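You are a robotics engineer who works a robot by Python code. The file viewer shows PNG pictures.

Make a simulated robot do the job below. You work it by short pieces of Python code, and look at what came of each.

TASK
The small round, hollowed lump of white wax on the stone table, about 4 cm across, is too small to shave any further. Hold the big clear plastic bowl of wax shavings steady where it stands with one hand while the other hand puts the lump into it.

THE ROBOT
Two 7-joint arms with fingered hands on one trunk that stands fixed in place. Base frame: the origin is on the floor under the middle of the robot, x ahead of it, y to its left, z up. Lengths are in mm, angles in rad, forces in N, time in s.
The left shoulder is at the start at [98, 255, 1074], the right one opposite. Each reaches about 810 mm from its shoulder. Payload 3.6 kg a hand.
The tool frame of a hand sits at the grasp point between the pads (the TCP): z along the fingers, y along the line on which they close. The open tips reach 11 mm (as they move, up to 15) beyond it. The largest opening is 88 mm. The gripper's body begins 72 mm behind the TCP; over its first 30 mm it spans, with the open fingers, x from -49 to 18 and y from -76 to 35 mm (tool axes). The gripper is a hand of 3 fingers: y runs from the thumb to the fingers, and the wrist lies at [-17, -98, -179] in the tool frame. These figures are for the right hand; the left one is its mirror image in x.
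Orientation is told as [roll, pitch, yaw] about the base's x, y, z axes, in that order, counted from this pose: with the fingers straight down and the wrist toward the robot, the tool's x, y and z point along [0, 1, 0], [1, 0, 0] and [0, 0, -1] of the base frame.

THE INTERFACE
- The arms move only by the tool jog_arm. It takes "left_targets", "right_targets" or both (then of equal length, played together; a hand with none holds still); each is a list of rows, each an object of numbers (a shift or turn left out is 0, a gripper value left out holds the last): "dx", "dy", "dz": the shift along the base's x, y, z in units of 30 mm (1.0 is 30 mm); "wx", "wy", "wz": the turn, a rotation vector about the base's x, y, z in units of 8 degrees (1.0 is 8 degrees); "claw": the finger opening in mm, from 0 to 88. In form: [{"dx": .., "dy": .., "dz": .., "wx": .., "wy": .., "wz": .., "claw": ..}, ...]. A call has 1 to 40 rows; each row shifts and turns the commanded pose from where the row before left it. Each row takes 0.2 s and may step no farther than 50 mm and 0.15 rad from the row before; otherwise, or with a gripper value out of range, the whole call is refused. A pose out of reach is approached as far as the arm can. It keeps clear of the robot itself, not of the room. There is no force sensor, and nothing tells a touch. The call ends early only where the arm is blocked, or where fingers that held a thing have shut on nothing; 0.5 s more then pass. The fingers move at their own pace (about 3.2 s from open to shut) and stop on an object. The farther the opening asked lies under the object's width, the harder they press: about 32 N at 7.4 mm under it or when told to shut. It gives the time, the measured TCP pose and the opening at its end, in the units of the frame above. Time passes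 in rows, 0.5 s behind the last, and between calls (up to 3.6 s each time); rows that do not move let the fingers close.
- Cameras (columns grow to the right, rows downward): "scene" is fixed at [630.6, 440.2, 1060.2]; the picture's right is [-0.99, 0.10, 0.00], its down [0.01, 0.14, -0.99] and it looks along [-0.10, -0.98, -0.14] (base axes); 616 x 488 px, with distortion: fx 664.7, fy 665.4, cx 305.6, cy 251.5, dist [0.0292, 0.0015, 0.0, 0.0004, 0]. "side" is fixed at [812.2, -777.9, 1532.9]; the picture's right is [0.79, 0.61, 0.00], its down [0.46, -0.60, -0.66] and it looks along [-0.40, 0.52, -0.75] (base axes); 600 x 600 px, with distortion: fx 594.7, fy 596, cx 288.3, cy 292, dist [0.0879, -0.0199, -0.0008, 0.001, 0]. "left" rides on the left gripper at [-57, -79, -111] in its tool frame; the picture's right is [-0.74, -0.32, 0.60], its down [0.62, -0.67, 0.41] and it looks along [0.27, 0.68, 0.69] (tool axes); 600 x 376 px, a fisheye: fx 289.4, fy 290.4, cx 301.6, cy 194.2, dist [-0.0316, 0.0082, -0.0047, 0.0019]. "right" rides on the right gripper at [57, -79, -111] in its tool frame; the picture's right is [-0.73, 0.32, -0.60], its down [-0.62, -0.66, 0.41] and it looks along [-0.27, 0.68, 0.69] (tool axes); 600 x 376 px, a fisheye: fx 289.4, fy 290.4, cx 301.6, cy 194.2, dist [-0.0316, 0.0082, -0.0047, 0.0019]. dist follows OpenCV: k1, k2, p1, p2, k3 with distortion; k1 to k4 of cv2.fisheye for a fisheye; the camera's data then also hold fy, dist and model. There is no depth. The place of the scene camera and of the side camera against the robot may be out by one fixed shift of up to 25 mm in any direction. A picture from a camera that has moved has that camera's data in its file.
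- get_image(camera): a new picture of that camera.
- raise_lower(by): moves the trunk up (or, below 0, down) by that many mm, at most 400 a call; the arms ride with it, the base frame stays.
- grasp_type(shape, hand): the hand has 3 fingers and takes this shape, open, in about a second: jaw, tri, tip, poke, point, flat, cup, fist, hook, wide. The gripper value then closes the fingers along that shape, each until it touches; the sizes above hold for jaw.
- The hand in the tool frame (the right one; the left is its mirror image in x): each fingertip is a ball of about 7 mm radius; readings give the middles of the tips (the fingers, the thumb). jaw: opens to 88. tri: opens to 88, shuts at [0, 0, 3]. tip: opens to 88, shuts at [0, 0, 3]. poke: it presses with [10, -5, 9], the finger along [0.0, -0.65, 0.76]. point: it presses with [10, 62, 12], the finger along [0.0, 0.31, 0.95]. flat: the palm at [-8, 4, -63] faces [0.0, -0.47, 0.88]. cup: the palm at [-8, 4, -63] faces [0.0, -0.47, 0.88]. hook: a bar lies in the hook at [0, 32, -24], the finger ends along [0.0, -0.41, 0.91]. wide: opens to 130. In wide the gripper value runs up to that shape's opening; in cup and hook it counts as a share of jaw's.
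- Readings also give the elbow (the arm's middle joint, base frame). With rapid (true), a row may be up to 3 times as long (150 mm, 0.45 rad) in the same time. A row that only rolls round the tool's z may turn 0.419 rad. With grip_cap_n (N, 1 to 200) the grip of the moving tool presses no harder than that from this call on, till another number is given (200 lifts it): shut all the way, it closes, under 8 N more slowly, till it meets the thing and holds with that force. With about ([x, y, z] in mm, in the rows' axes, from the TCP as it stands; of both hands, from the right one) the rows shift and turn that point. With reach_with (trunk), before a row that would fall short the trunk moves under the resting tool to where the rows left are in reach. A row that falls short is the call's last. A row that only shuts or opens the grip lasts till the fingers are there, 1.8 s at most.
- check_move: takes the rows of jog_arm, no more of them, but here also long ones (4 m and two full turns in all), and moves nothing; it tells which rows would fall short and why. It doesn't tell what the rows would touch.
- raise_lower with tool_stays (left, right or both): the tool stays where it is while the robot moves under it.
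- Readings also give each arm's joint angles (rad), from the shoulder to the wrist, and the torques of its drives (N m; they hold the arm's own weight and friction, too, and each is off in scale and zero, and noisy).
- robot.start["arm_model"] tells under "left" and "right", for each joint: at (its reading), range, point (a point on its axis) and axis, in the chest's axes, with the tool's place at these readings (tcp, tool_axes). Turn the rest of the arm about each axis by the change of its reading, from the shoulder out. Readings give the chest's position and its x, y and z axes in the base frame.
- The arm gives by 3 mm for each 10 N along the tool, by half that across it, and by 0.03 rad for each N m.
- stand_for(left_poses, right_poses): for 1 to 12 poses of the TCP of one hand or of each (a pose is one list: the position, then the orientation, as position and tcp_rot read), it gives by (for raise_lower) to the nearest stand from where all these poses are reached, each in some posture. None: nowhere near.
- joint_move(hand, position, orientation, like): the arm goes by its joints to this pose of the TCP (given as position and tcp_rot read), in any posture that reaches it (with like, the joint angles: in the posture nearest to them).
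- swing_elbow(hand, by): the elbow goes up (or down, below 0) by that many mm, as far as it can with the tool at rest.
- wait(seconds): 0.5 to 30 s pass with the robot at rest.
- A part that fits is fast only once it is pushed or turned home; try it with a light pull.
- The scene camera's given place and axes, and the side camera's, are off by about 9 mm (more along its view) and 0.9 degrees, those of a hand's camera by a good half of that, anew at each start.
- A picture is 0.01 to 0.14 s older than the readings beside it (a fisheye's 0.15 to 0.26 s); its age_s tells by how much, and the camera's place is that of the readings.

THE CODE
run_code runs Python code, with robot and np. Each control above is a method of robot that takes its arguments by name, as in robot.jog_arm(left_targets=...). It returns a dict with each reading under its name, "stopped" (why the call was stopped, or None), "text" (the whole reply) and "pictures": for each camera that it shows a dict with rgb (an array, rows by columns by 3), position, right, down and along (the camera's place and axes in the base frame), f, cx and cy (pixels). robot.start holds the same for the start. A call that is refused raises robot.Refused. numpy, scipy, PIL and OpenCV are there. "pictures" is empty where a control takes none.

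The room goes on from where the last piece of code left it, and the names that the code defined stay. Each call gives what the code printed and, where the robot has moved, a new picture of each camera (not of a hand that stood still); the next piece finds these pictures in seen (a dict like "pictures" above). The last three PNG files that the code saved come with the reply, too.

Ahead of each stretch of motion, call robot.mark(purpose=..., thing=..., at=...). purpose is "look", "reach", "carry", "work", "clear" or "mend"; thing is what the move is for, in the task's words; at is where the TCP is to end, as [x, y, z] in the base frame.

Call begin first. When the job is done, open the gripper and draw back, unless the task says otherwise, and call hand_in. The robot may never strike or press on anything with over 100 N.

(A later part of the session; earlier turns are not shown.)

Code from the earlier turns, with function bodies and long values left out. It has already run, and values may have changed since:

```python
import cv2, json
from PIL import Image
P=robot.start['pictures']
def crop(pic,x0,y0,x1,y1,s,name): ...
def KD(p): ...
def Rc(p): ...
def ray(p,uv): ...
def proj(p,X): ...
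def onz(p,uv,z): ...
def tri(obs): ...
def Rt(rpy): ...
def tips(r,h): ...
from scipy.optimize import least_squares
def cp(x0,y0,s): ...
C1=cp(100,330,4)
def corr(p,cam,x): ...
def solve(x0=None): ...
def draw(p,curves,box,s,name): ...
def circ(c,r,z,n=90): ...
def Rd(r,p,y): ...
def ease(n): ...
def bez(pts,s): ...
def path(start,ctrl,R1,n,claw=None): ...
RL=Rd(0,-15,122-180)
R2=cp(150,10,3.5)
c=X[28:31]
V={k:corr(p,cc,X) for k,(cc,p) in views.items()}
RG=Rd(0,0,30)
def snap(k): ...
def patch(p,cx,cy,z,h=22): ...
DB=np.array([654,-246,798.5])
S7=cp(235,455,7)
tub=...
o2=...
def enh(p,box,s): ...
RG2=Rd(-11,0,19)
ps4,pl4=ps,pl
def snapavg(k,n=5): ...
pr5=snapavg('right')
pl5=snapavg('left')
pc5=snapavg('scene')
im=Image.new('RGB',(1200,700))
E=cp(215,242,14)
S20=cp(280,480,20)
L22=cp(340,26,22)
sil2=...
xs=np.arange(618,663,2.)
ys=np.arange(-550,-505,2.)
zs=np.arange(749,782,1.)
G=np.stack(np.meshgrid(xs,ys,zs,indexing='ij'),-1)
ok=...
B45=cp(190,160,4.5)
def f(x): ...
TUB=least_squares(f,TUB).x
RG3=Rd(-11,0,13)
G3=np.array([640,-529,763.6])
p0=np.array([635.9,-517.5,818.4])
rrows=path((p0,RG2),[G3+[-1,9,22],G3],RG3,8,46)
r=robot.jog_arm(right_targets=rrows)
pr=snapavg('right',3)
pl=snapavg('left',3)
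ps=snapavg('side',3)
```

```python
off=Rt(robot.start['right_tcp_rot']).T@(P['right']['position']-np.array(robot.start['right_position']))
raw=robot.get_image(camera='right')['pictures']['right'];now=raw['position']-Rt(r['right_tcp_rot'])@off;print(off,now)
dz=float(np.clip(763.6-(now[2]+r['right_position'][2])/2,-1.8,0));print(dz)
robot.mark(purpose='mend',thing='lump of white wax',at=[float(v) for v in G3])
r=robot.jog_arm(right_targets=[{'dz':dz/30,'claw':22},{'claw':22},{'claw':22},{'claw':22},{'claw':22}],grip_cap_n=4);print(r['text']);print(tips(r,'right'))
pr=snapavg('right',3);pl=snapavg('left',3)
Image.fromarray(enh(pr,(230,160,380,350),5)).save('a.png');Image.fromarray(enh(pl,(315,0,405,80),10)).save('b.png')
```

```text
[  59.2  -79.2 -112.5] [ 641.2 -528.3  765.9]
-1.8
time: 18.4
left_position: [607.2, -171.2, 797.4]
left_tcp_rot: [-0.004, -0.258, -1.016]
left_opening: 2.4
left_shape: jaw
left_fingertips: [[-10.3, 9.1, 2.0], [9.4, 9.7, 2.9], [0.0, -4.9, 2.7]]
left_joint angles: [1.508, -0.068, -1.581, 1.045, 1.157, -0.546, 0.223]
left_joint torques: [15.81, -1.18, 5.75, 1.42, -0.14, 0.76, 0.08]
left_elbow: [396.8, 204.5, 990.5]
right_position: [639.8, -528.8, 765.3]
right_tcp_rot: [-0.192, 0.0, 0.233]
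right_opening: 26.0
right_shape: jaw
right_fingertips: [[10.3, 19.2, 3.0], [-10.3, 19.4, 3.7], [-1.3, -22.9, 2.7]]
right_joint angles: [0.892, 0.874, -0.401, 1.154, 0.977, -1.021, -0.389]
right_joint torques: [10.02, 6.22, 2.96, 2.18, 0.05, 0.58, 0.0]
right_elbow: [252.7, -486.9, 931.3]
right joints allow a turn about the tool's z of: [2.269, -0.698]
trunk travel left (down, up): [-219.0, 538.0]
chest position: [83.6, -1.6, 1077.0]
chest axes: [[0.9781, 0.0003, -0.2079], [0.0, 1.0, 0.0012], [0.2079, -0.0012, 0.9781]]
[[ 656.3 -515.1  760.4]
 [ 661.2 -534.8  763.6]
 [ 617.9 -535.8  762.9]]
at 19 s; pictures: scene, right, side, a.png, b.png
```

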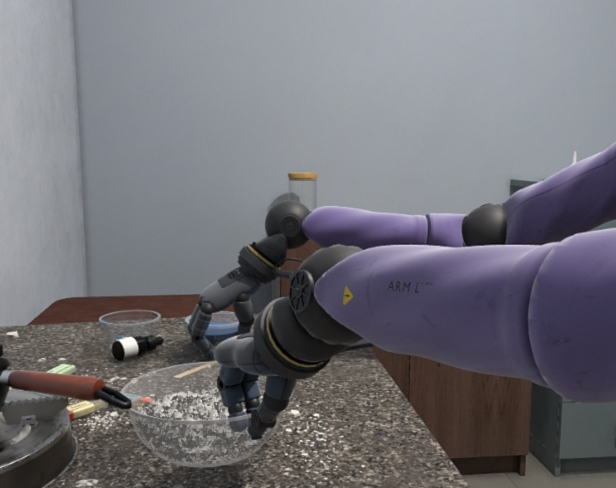

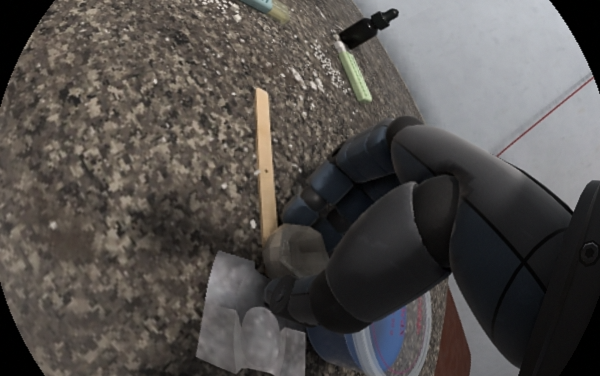

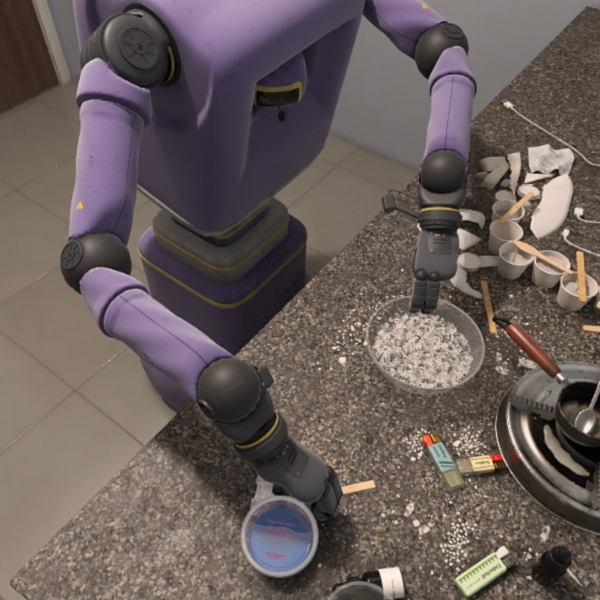

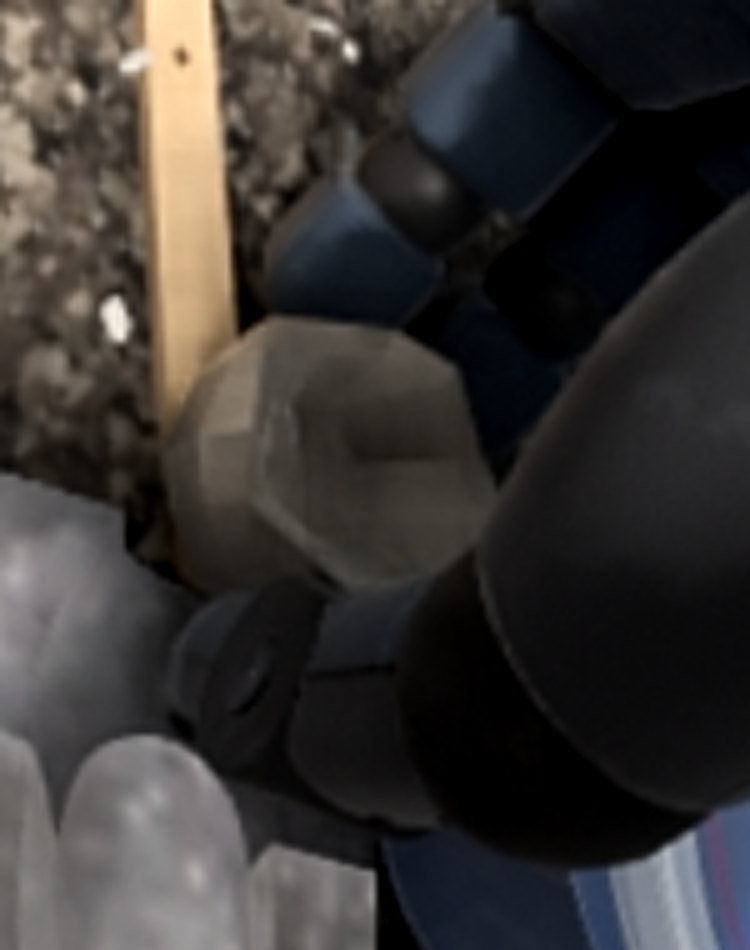

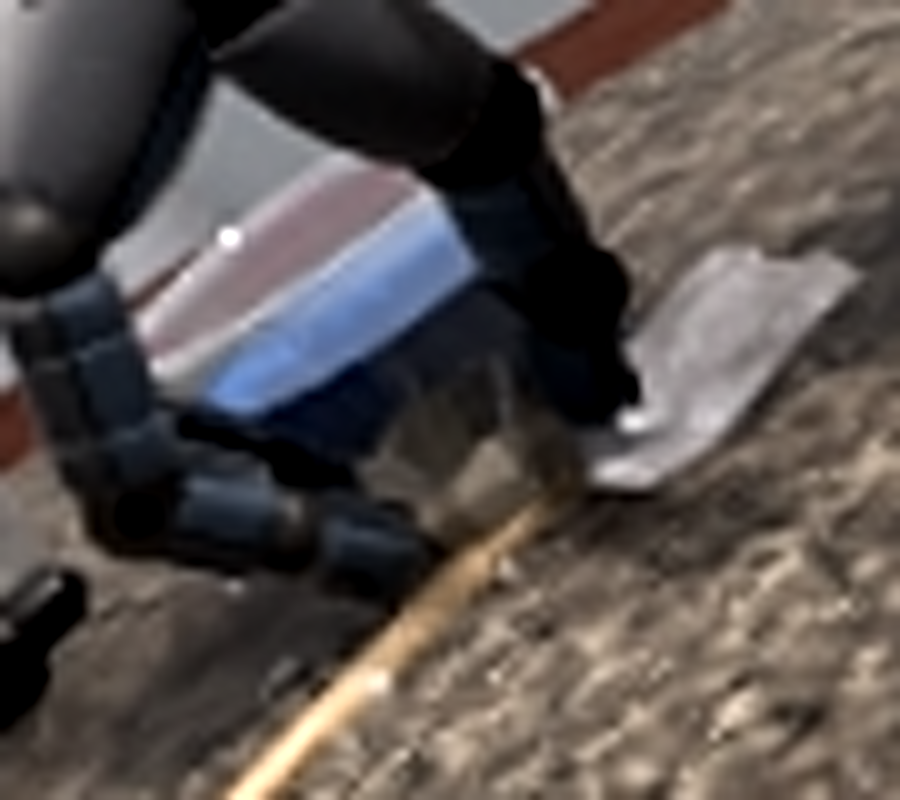

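```python
f0=onz(V['right2'],np.array([R2(*a) for a in [(52,332),(92,503),(330,482),(275,328)]]),752.5);print('film at start',f0)
f1=onz(pr5,np.array([(167,291),(166,372),(249,371),(249,298)],float),752.5);print('after the drop',f1)
f2=onz(pr,np.array([(218,251),(196.5,357)],float),752.5);print('now',f2)
for q in (f0,f1,f2): print(np.degrees(np.arctan2(*(q[0]-q[1])[1::-1])))
p0=np.array([640,-529,763.]);UP=np.array([639,-500,800.])
rrows=path((p0,RG3),[p0+[0,0,10],p0+[-1,22,17],UP],RG3,7)
robot.mark(purpose='carry',thing='lump of white wax',at=[float(v) for v in DB])
prev=pr
r=robot.jog_arm(right_targets=rrows);print(r['text']);print(tips(r,'right'))
pr=snapavg('right',3);pl=snapavg('left',3)
Image.fromarray(enh(pr,(230,160,380,350),5)).save('a.png');Image.fromarray(enh(pl,(305,0,405,80),10)).save('b.png')
```

```text
film at start [[ 583.7 -503.6  752.5]
 [ 555.5 -540.8  752.5]
 [ 605.1 -577.8  752.5]
 [ 634.4 -540.   752.5]]
after the drop [[ 588.4 -502.9  752.5]
 [ 556.4 -538.6  752.5]
 [ 598.9 -579.5  752.5]
 [ 633.6 -541.3  752.5]]
now [[ 609.1 -499.4  752.5]
 [ 569.  -524.   752.5]]
52.80155239542503
48.08897257932632
31.471873480258576
time: 20.6
left_position: [607.5, -171.3, 797.4]
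left_tcp_rot: [-0.004, -0.258, -1.016]
left_opening: 2.4
left_shape: jaw
left_fingertips: [[-10.3, 9.1, 2.0], [9.4, 9.7, 2.9], [0.0, -4.9, 2.7]]
left_joint angles: [1.508, -0.066, -1.581, 1.049, 1.155, -0.546, 0.225]
left_joint torques: [15.53, -1.4, 5.72, 1.1, -0.08, 0.77, 0.0]
left_elbow: [396.4, 204.7, 992.7]
right_position: [639.6, -499.4, 800.5]
right_tcp_rot: [-0.192, -0.004, 0.233]
right_opening: 24.5
right_shape: jaw
right_fingertips: [[9.6, 18.5, 3.9], [-9.9, 19.6, 3.6], [-0.1, -21.8, 3.3]]
right_joint angles: [0.915, 0.911, -0.436, 1.311, 0.948, -1.101, -0.243]
right_joint torques: [11.57, 7.11, 4.3, 3.0, 0.03, 0.57, 0.02]
right_elbow: [250.9, -496.1, 939.9]
right joints allow a turn about the tool's z of: [2.443, -0.873]
trunk travel left (down, up): [-219.0, 538.0]
chest position: [84.1, -1.8, 1077.0]
chest axes: [[0.978, 0.0003, -0.2084], [0.0, 1.0, 0.0015], [0.2084, -0.0015, 0.978]]
[[ 655.6 -486.7  794.9]
 [ 661.1 -505.   798.9]
 [ 618.6 -505.1  797.2]]
at 21 s; pictures: scene, right, side, a.png, b.png
```

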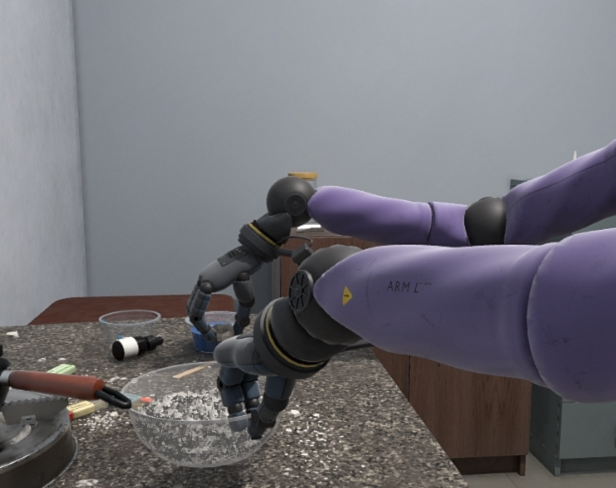

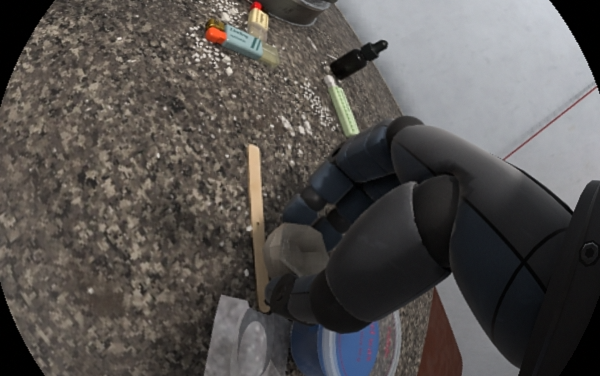

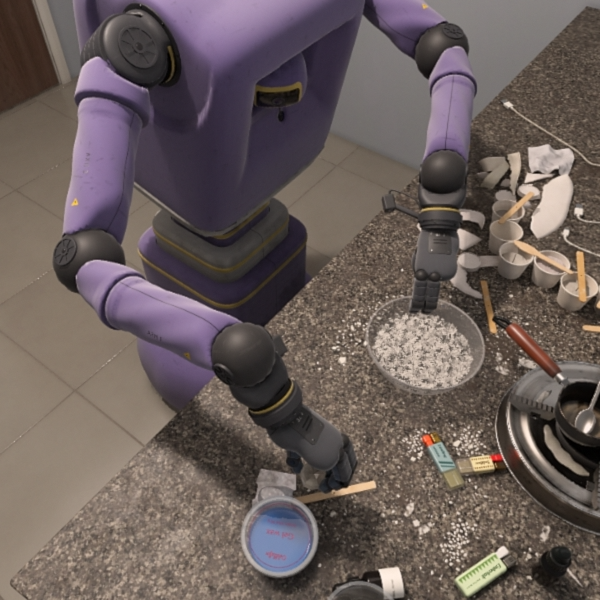

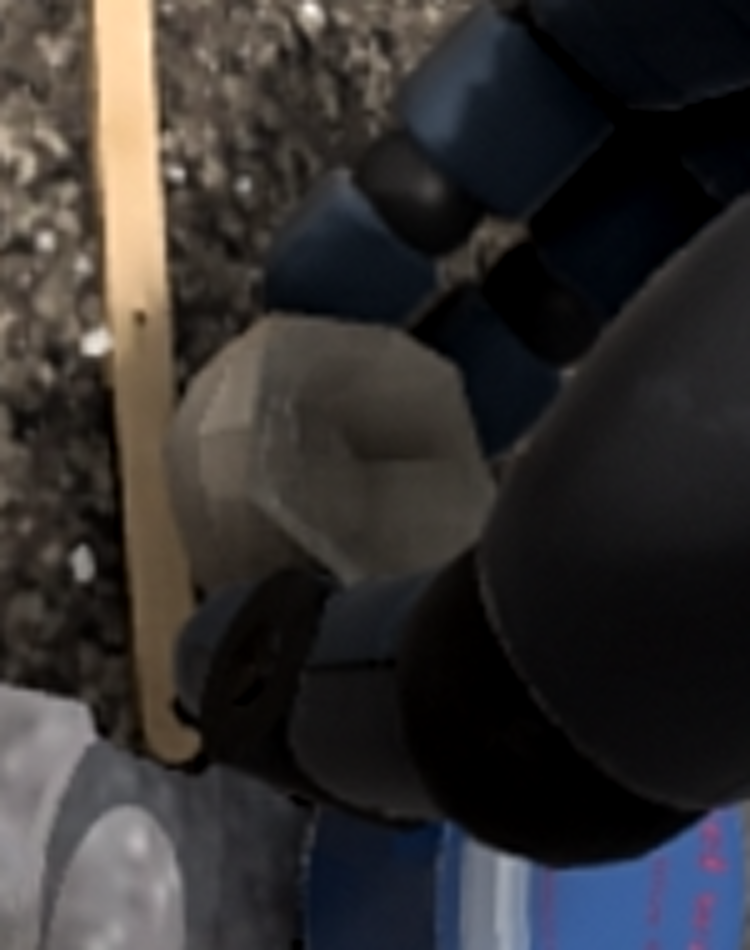

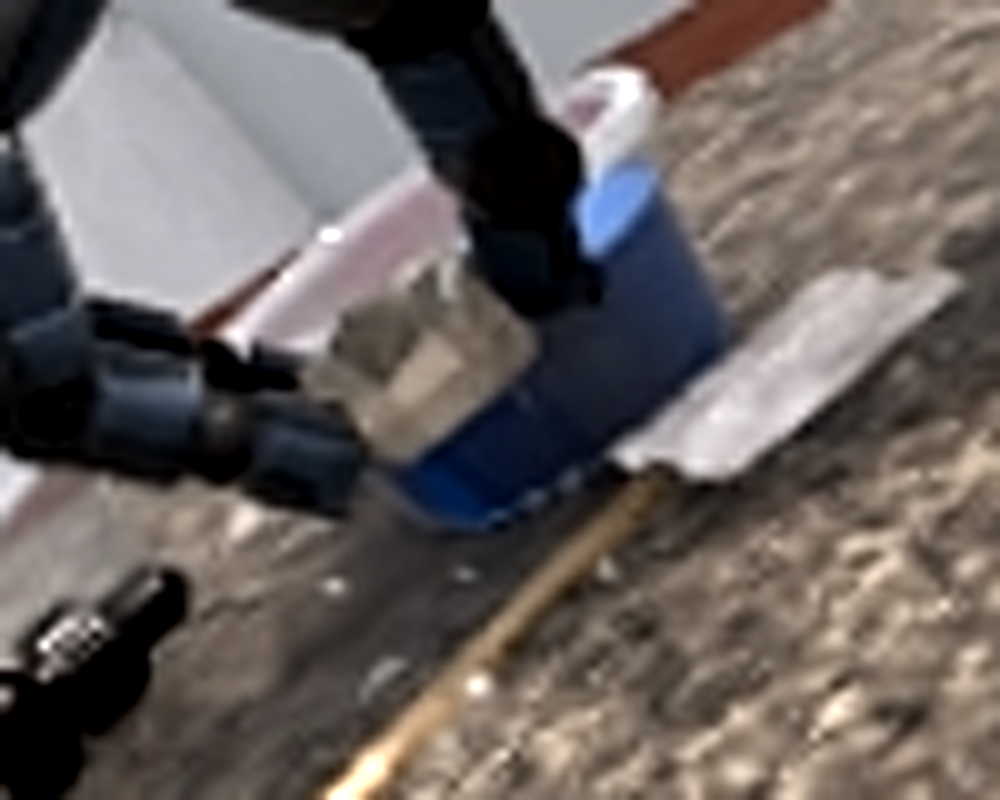

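```python
DB=np.array([654,-246,799.])
ctrl=[UP+[0,30,70],DB+[-3,-40,90],DB+[0,0,65],DB]
pts=np.array([bez([UP]+ctrl,s) for s in ease(20)]);print(pts[8:])
rrows=path((np.array([639.4,-499.6,800.5]),RG3),ctrl,RG,20)
t=robot.check_move(right_targets=rrows)['text'];print(t);assert t.startswith('every row')
d=np.linalg.norm(pts[:,:2]-c[:2],axis=1);assert pts[(d>55)&(d<115),2].min()>842
robot.mark(purpose='carry',thing='lump of white wax',at=[float(v) for v in DB])
r=robot.jog_arm(right_targets=rrows);print(r['text']);print(tips(r,'right'))
pr=snapavg('right',3);pl=snapavg('left',3);pc=snapavg('scene',3)
Image.fromarray(enh(pr,(200,160,380,350),5)).save('a.png');Image.fromarray(enh(pl,(220,70,400,280),5)).save('b.png');draw(pc,[(circ(c,84.4,809.5),(255,0,0))],(100,330,330,488),4,'c.png');
```

```text
[[ 646.4 -360.4  865.8]
 [ 648.2 -332.9  866.8]
 [ 649.8 -308.2  864.8]
 [ 651.1 -287.7  860. ]
 [ 652.2 -271.8  852.8]
 [ 653.  -260.5  843.8]
 [ 653.5 -253.2  833.7]
 [ 653.8 -249.   823.4]
 [ 653.9 -247.   813.9]
 [ 654.  -246.2  806.1]
 [ 654.  -246.   800.9]
 [ 654.  -246.   799. ]]
every row is in reach
right fingertips at the last pose, as now bent (base frame): [[665.0, -228.0, 794.0], [675.0, -246.0, 794.0], [634.0, -258.0, 795.0]]
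time: 25.0
left_position: [607.4, -171.3, 797.4]
left_tcp_rot: [-0.004, -0.258, -1.016]
left_opening: 2.4
left_shape: jaw
left_fingertips: [[-10.3, 9.1, 2.0], [9.4, 9.7, 2.9], [0.0, -4.9, 2.7]]
left_joint angles: [1.508, -0.068, -1.581, 1.047, 1.154, -0.548, 0.227]
left_joint torques: [15.5, -1.47, 5.85, 0.8, -0.09, 0.82, 0.01]
left_elbow: [397.6, 204.0, 995.5]
right_position: [653.5, -247.4, 797.8]
right_tcp_rot: [0.005, 0.0, 0.521]
right_opening: 24.5
right_shape: jaw
right_fingertips: [[9.6, 18.5, 3.9], [-9.9, 19.6, 3.6], [-0.1, -21.8, 3.3]]
right_joint angles: [1.016, 0.569, -0.59, 1.459, 0.904, -1.258, -0.077]
right_joint torques: [13.08, 2.41, 3.74, 3.22, 0.04, 0.57, 0.01]
right_elbow: [311.8, -407.0, 906.9]
right joints allow a turn about the tool's z of: [2.618, -1.222]
trunk travel left (down, up): [-219.0, 538.0]
chest position: [84.1, -1.8, 1077.6]
chest axes: [[0.978, 0.0002, -0.2085], [0.0, 1.0, 0.001], [0.2085, -0.001, 0.978]]
[[ 664.8 -229.8  793.9]
 [ 675.4 -246.2  794.2]
 [ 634.6 -258.3  794.5]]
at 26 s; pictures: scene, right, side, a.png, b.png, c.png
```

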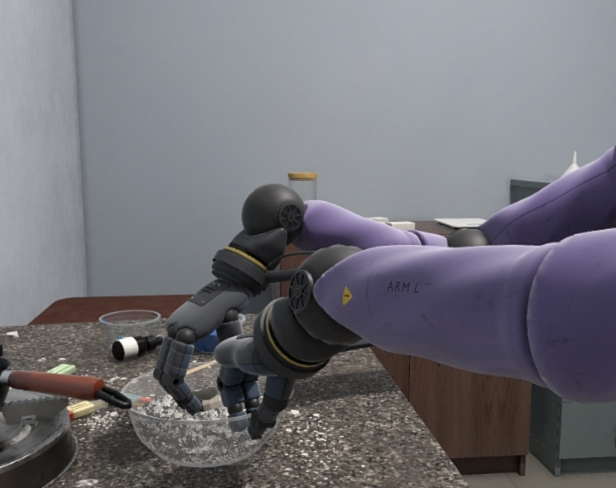

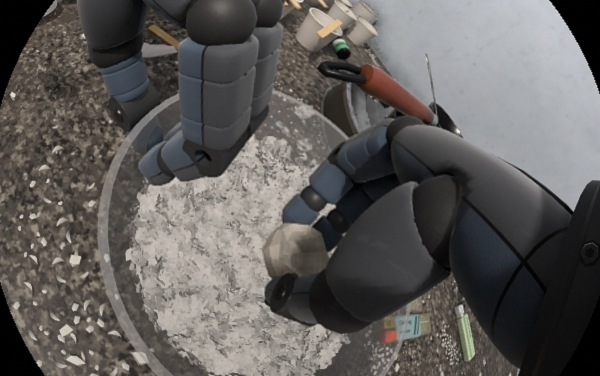

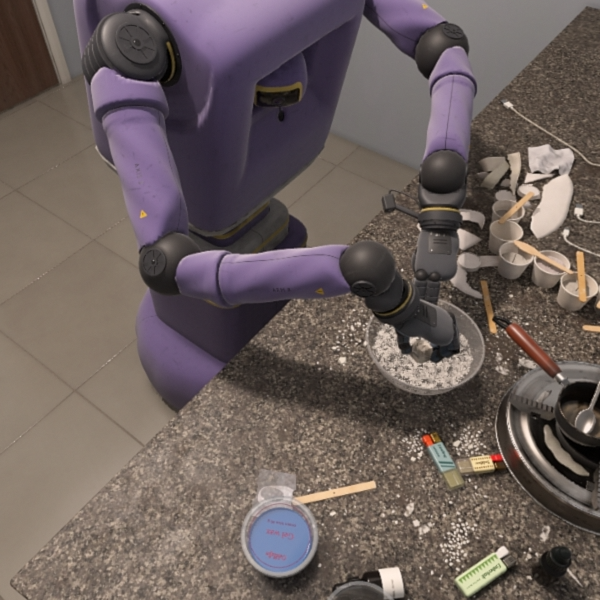

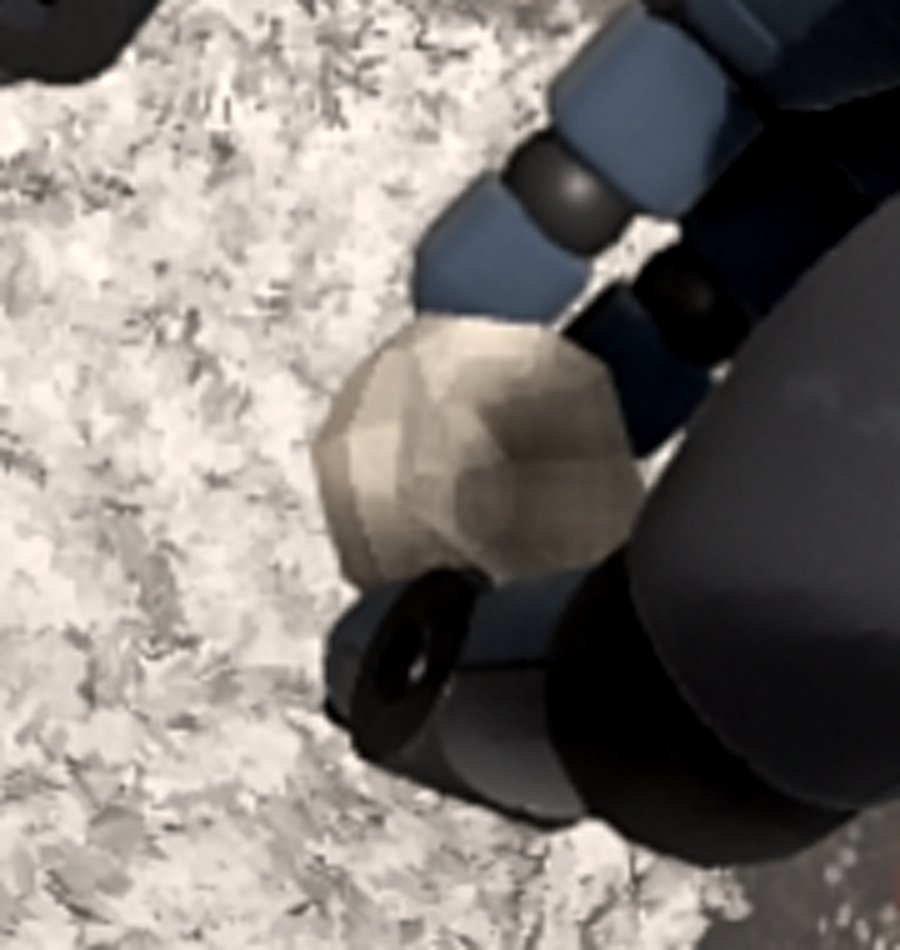

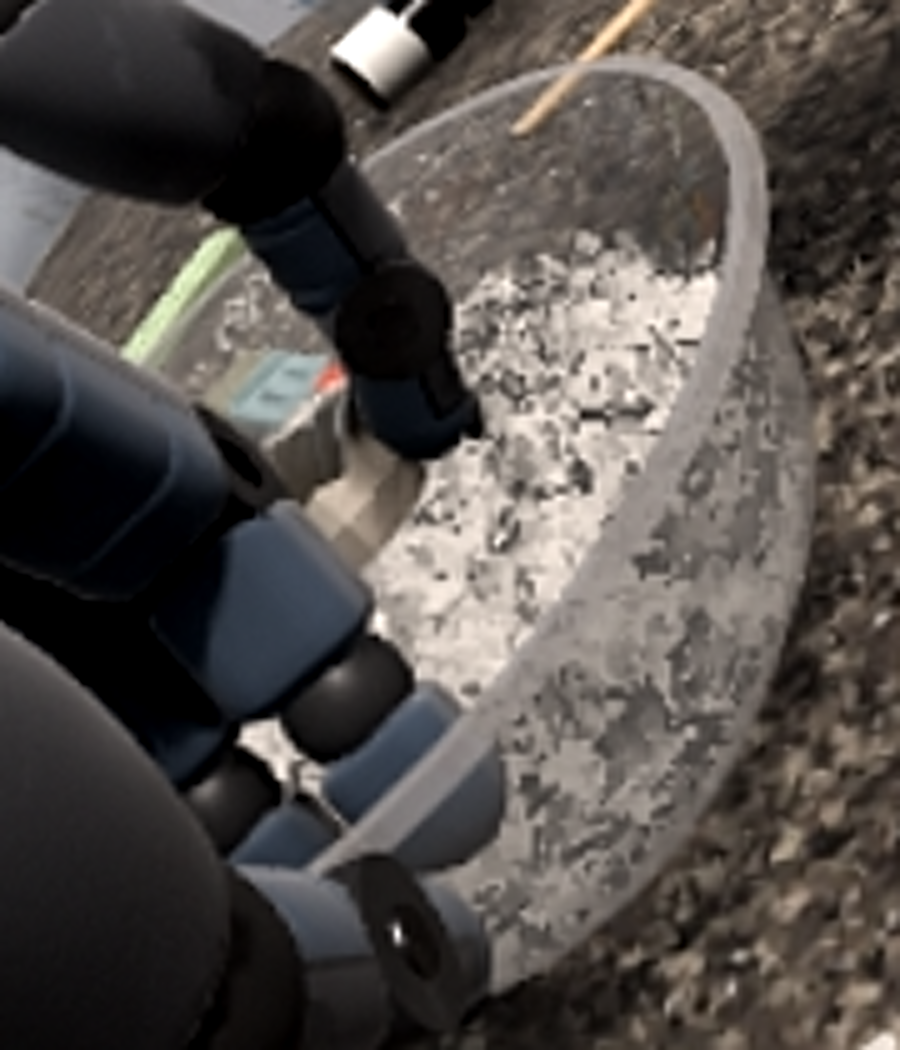

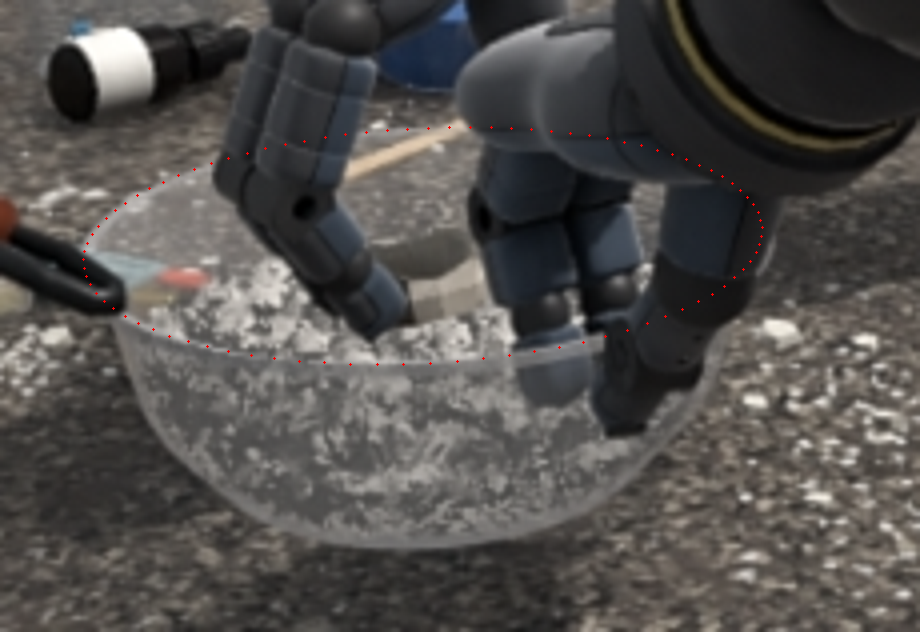

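```python
OUT=np.array([560,-420,920.])
rrows=[{'claw':48}]+path((DB,RG),[DB+[0,0,80],DB+[0,-20,125],OUT],Rd(0,0,15),14,48)
for q in rrows[7:]: q['claw']=88.
t=robot.check_move(right_targets=rrows)['text'];assert t.startswith('every row')
robot.mark(purpose='clear',thing='lump of white wax',at=[float(v) for v in OUT])
r=robot.jog_arm(right_targets=rrows);print(r['text'])
pr=snapavg('right',3);pl=snapavg('left',3);ps=snapavg('side',3)
draw(ps,[(circ(c,84.4,809.5),(255,0,0))],(350,260,510,410),6,'a.png');Image.fromarray(enh(pl,(220,70,400,280),5)).save('b.png');crop(ps,235,455,385,545,7,'c.png');
```

```text
time: 33.3
left_position: [606.9, -171.1, 796.5]
left_tcp_rot: [-0.004, -0.258, -1.016]
left_opening: 2.5
left_shape: jaw
left_fingertips: [[-10.3, 9.1, 2.0], [9.4, 9.7, 2.9], [0.0, -4.9, 2.7]]
left_joint angles: [1.506, -0.068, -1.581, 1.045, 1.157, -0.546, 0.222]
left_joint torques: [15.74, -0.91, 5.69, 1.19, -0.14, 0.78, 0.05]
left_elbow: [397.6, 204.0, 995.5]
right_position: [558.5, -419.2, 919.4]
right_tcp_rot: [0.002, -0.005, 0.266]
right_opening: 82.4
right_shape: jaw
right_fingertips: [[10.4, 51.8, 4.0], [-9.4, 50.9, 3.9], [-0.1, -53.0, 1.5]]
right_joint angles: [0.853, 1.054, -0.229, 1.791, 1.171, -1.452, 0.077]
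right_joint torques: [10.14, 7.4, 4.59, 1.51, 0.0, 0.58, -0.03]
right_elbow: [218.4, -522.7, 966.6]
right joints allow a turn about the tool's z of: [3.142, -2.793]
trunk travel left (down, up): [-219.0, 538.0]
chest position: [82.2, -2.0, 1078.3]
chest axes: [[0.9782, 0.0004, -0.2077], [-0.0001, 1.0, 0.0016], [0.2077, -0.0015, 0.9782]]
at 34 s; pictures: scene, right, side, a.png, b.png, c.png
```

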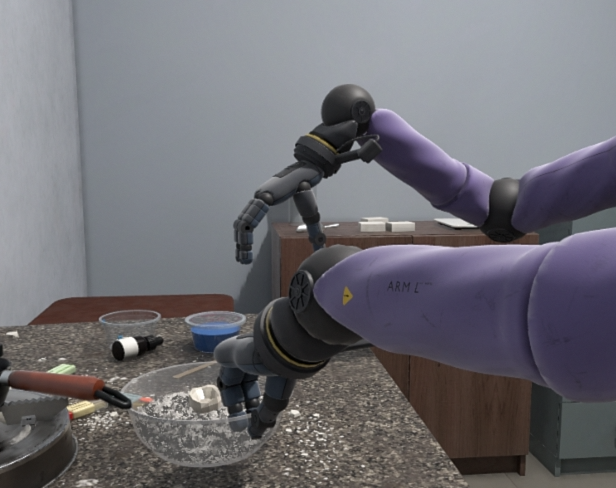

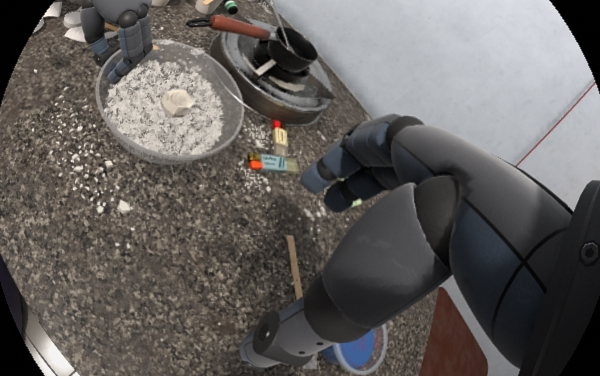

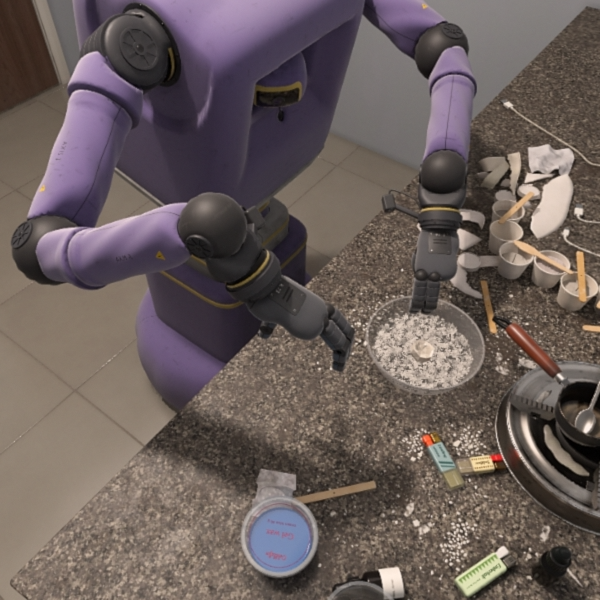

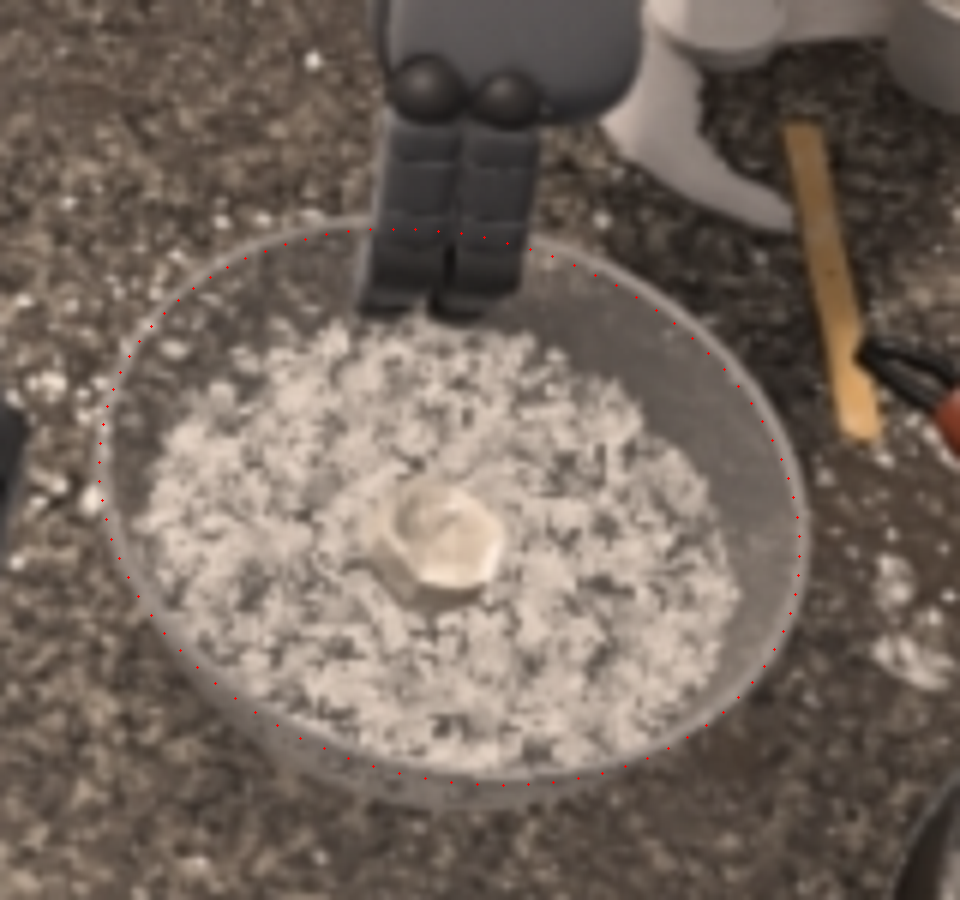

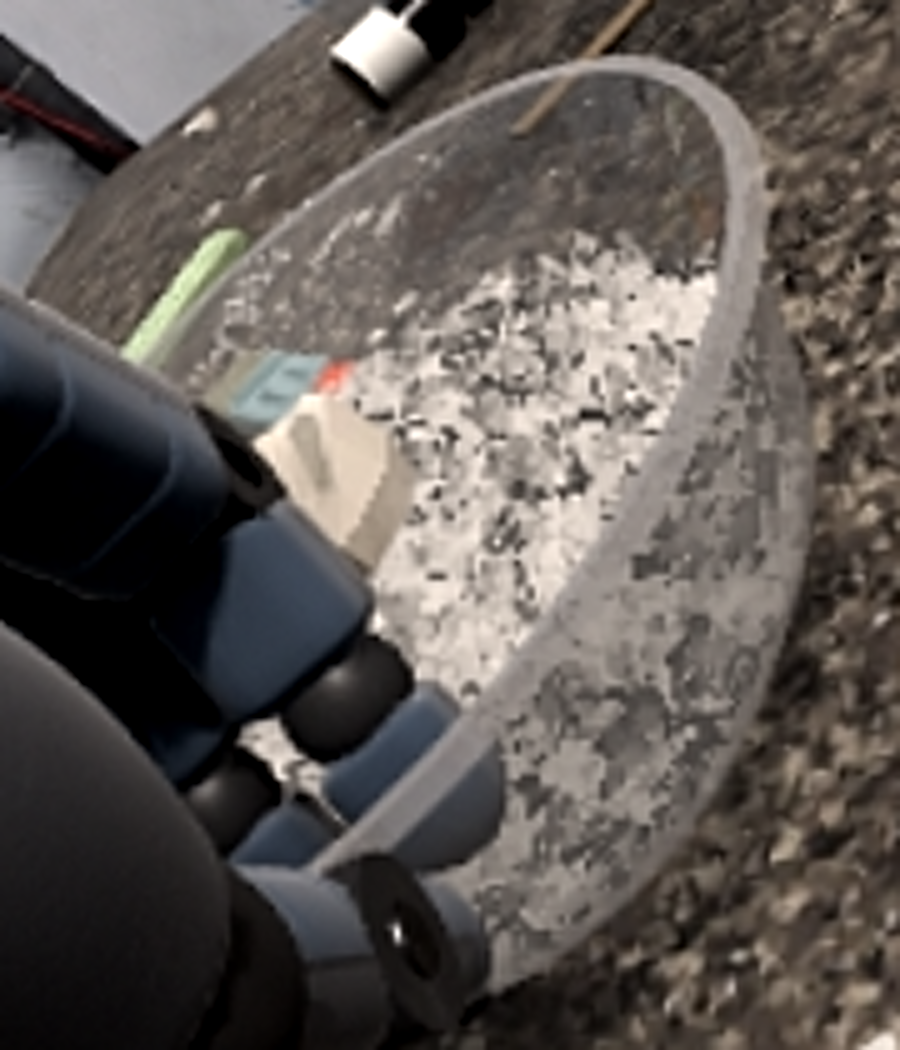

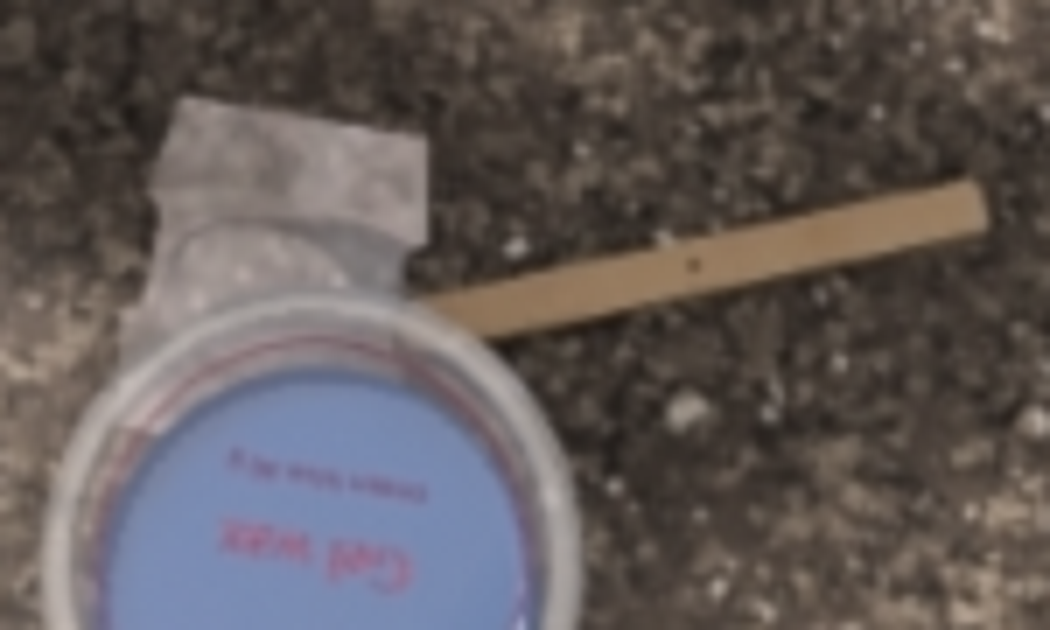

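```python
p0=np.array(r['left_position'],float);LOUT=np.array([540,-70,930.])
lrows=[{'claw':34}]+path((p0,RL),[p0-RL[:,2]*60,p0-RL[:,2]*110,LOUT],Rd(0,-10,-45),12,34)
for q in lrows[6:]: q['claw']=88.
t=robot.check_move(left_targets=lrows)['text'];assert t.startswith('every row'),t
robot.mark(purpose='clear',thing='big clear plastic bowl',at=[float(v) for v in LOUT])
r=robot.jog_arm(left_targets=lrows);print(r['text'])
ps=snapavg('side',4);pc=snapavg('scene',3);pl=snapavg('left',3)
a=onz(V['side'],np.array([S7(65,153),S7(307,88)]),752.5);b=onz(ps,np.array([S7(183,98),S7(428,137)]),752.5)
ang=lambda q:np.degrees(np.arctan2(*(q[1]-q[0])[1::-1]))
print('film',ang(a),ang(b),b-a)
print('stick end',onz(ps,S7(982,203),752)-onz(ps,S7(955,168),752))
draw(pc,[(circ(c,84.4,809.5),(255,0,0))],(100,300,330,488),4,'a.png')
Image.fromarray(np.hstack([np.asarray(P['side']['rgb'])[100:600,200:600],ps['rgb'][100:600,200:600]]).astype(np.uint8)).resize((1600,1000),Image.BICUBIC).save('b.png')
```

```text
time: 40.8
left_position: [541.1, -69.1, 931.1]
left_tcp_rot: [-0.001, -0.18, -0.784]
left_opening: 82.3
left_shape: jaw
left_fingertips: [[-9.4, 50.2, 3.7], [9.5, 51.6, 4.0], [0.5, -52.1, 1.7]]
left_joint angles: [1.74, 0.298, -1.471, 1.792, 0.972, -1.054, 0.84]
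left_joint torques: [13.97, 0.23, 6.71, -0.29, -0.35, 0.44, 0.0]
left_elbow: [404.5, 322.1, 1068.0]
right_position: [558.4, -420.4, 920.4]
right_tcp_rot: [0.0, -0.004, 0.264]
right_opening: 82.4
right_shape: jaw
right_fingertips: [[10.4, 51.8, 4.0], [-9.4, 50.9, 3.9], [-0.1, -53.0, 1.5]]
right_joint angles: [0.852, 1.054, -0.229, 1.791, 1.173, -1.45, 0.077]
right_joint torques: [9.89, 7.25, 4.49, 1.56, -0.04, 0.61, 0.0]
right_elbow: [217.8, -524.9, 965.8]
left joints allow a turn about the tool's z of: [2.269, -2.443]
trunk travel left (down, up): [-219.0, 538.0]
chest position: [81.9, -1.5, 1078.7]
chest axes: [[0.9783, 0.0002, -0.2072], [0.0, 1.0, 0.0011], [0.2072, -0.001, 0.9783]]
film 53.14171745572235 28.17877750195202 [[11.  22.3  0. ]
 [24.6  6.5  0. ]]
stick end [ 7.7 -2.7  0. ]
at 41 s; pictures: scene, left, side, a.png, b.png
```

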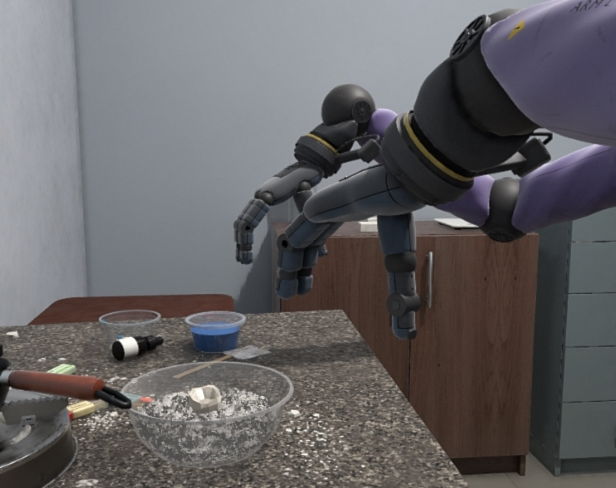

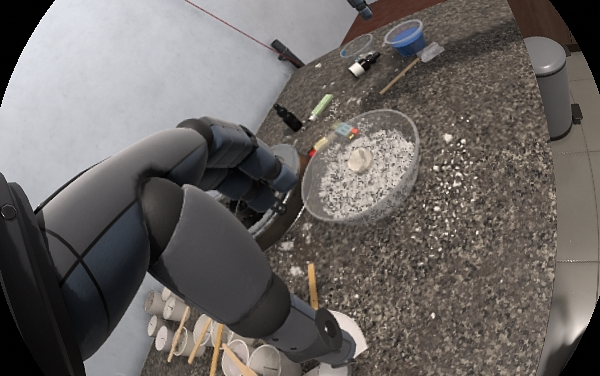

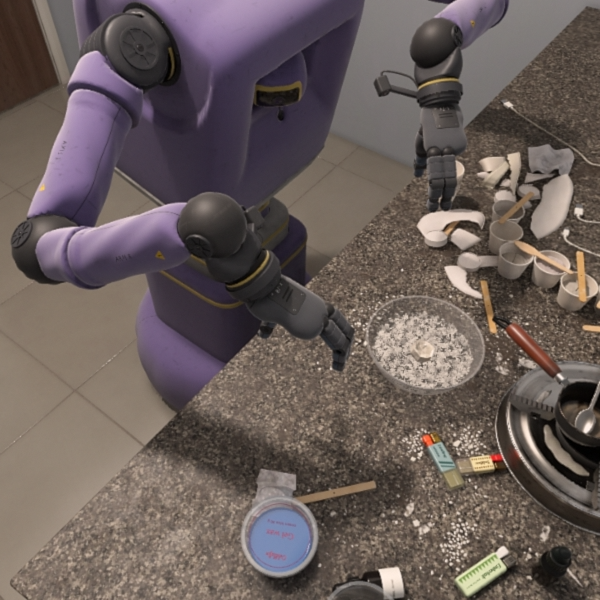

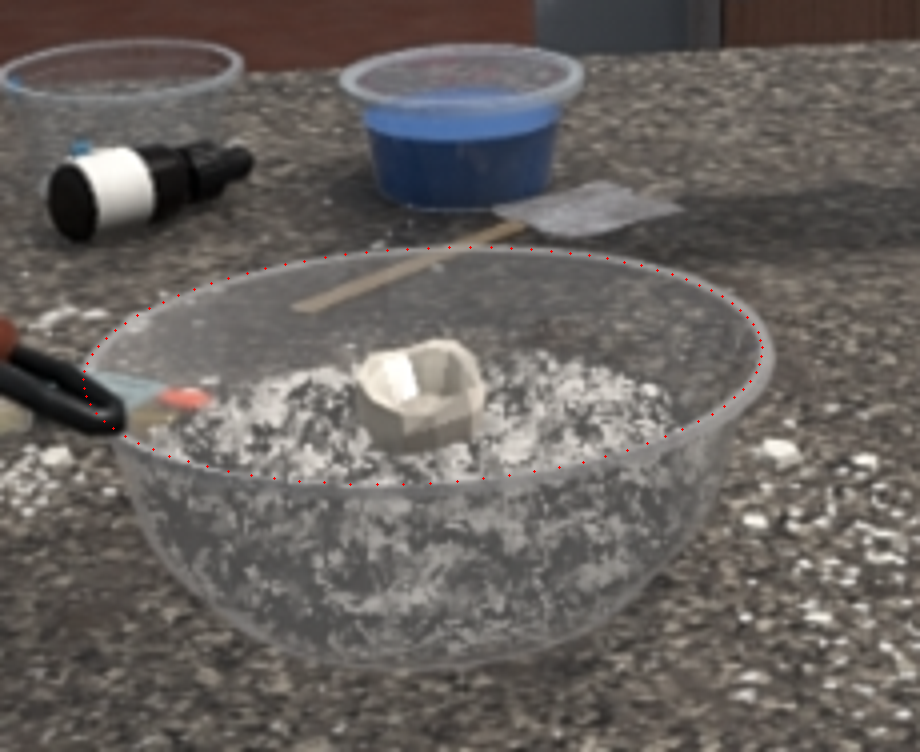

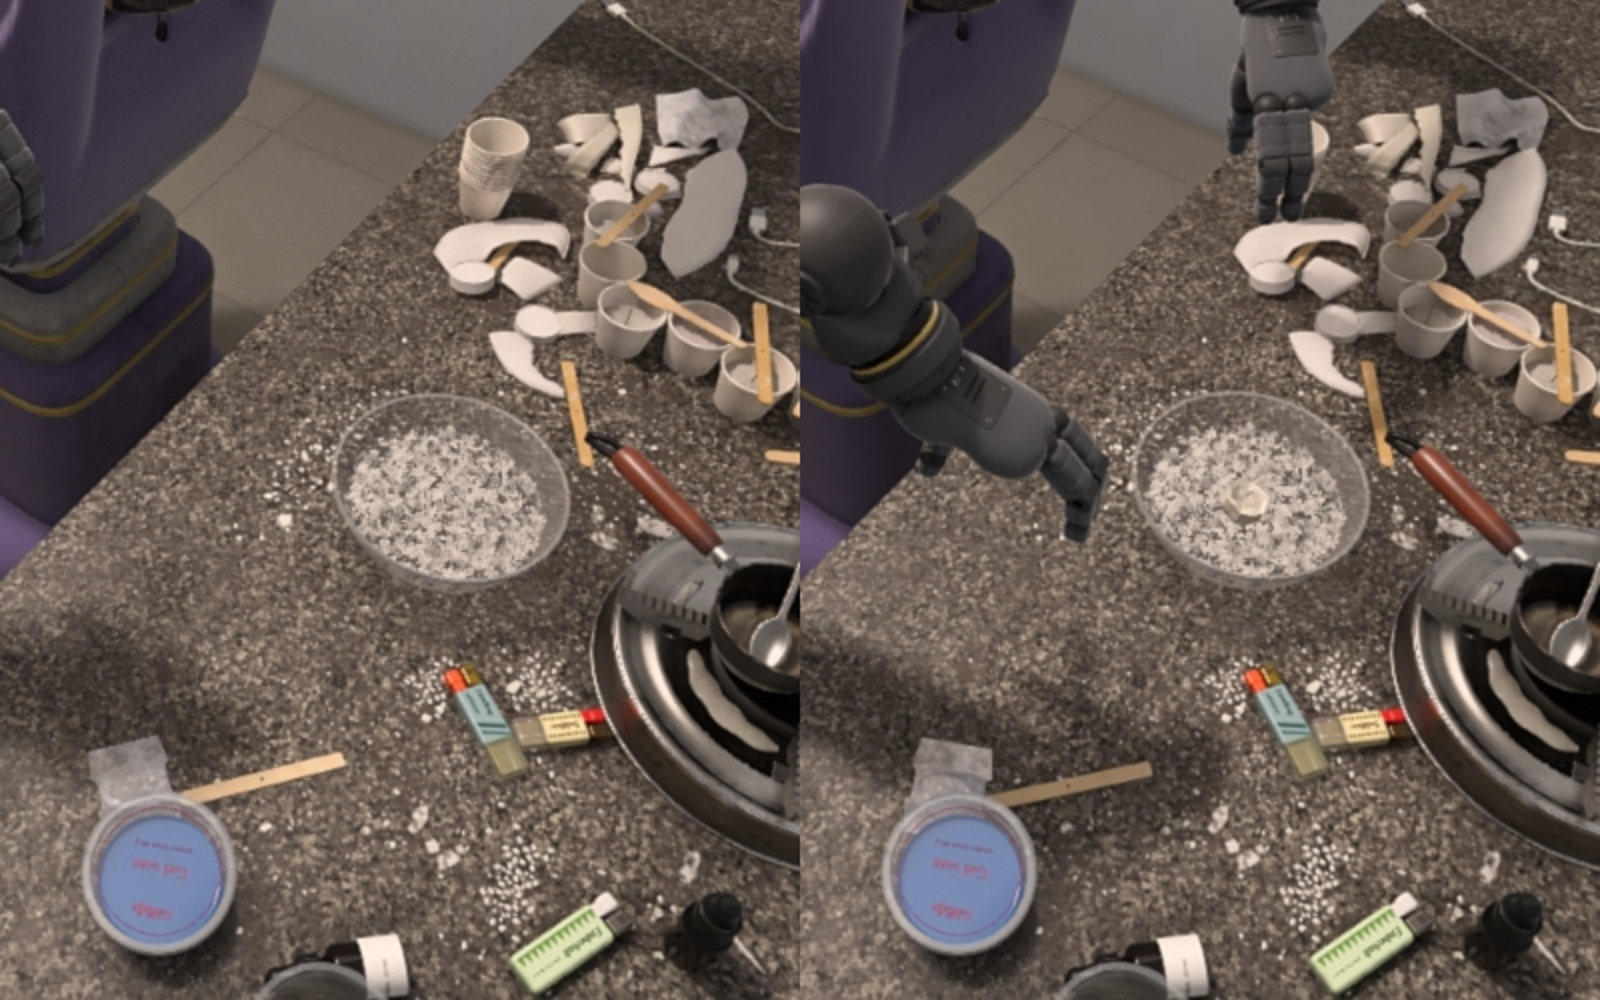

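```python
C6=cp(100,300,4)
n2=tri([(ps,S7(183,98)),(pc,C6(684,208))]);n1=tri([(ps,S7(428,137)),(pc,C6(578,238))])
m2=tri([(V['side'],S7(65,153)),(V['scene'],C1(711,83))]);m1=tri([(V['side'],S7(307,88)),(V['scene'],C1(644,121))])
print(n1,n2,m1,m2,sep='\n')
u=n1[0]-n2[0];v=m1[0]-m2[0];print(np.degrees(np.arccos(u@v/np.linalg.norm(u)/np.linalg.norm(v))))
def top(p,z=752.5):
    gx,gy=np.meshgrid(np.arange(540,660,.25),np.arange(-480,-600,-.25))
    u=proj(p,np.c_[gx.ravel(),gy.ravel(),np.full(gx.size,z)]).astype(np.float32)
    return cv2.remap(np.asarray(p['rgb']).astype(np.uint8),u[:,0].reshape(gx.shape),u[:,1].reshape(gx.shape),cv2.INTER_CUBIC)
Image.fromarray(np.vstack([np.hstack([top(V['side']),top(ps)]),np.hstack([top(V['right2']),top(pl)])])).save('a.png')
```

```text
(array([ 607.2, -497.6,  754.8]), [array([-0.8, -0.7]), array([-0.9,  0.3])])
(array([ 567. , -521.3,  757.7]), [array([-0.1, -0.1]), array([-0.1,  0.1])])
(array([ 582.7, -502.9,  751.5]), [array([-0.2, -0.2]), array([-0.3,  0.1])])
(array([ 555.1, -542.1,  753.2]), [array([0.2, 0.2]), array([ 0.3, -0.1])])
24.35937895943126
at 41 s; pictures: a.png
```

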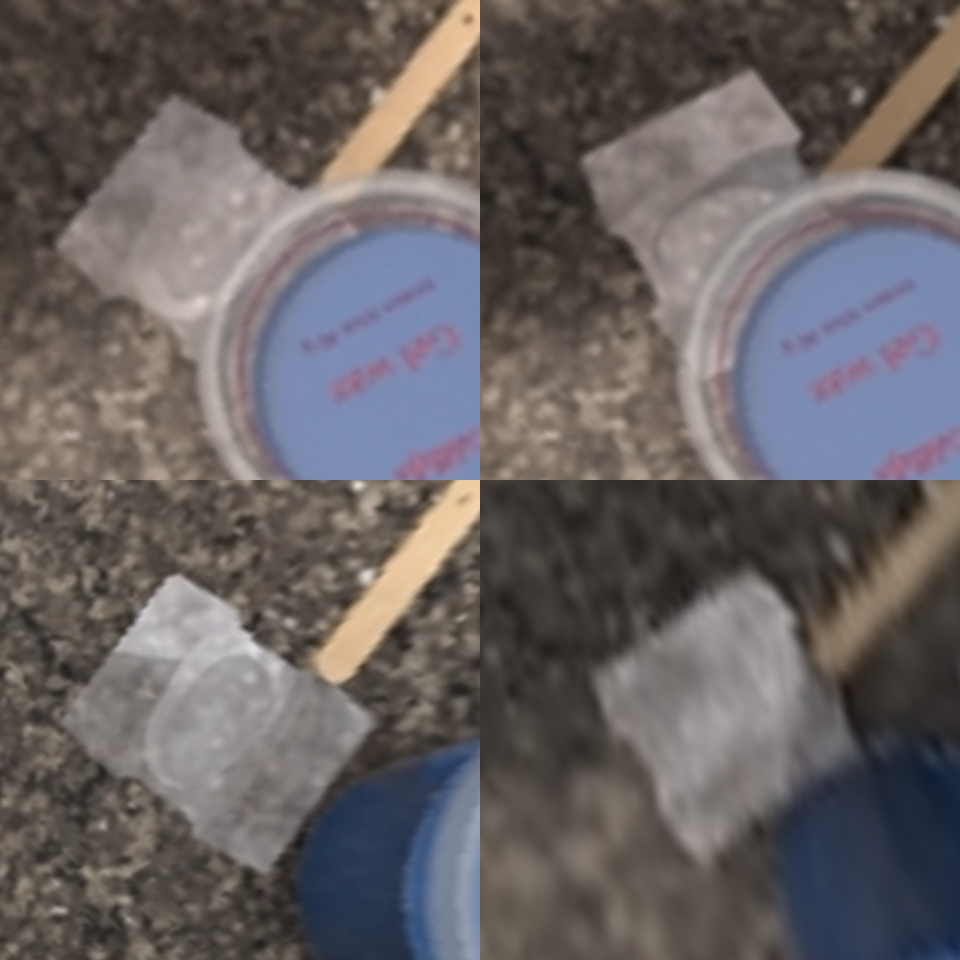

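Request:
hand_in()

```text
Handed in.
```

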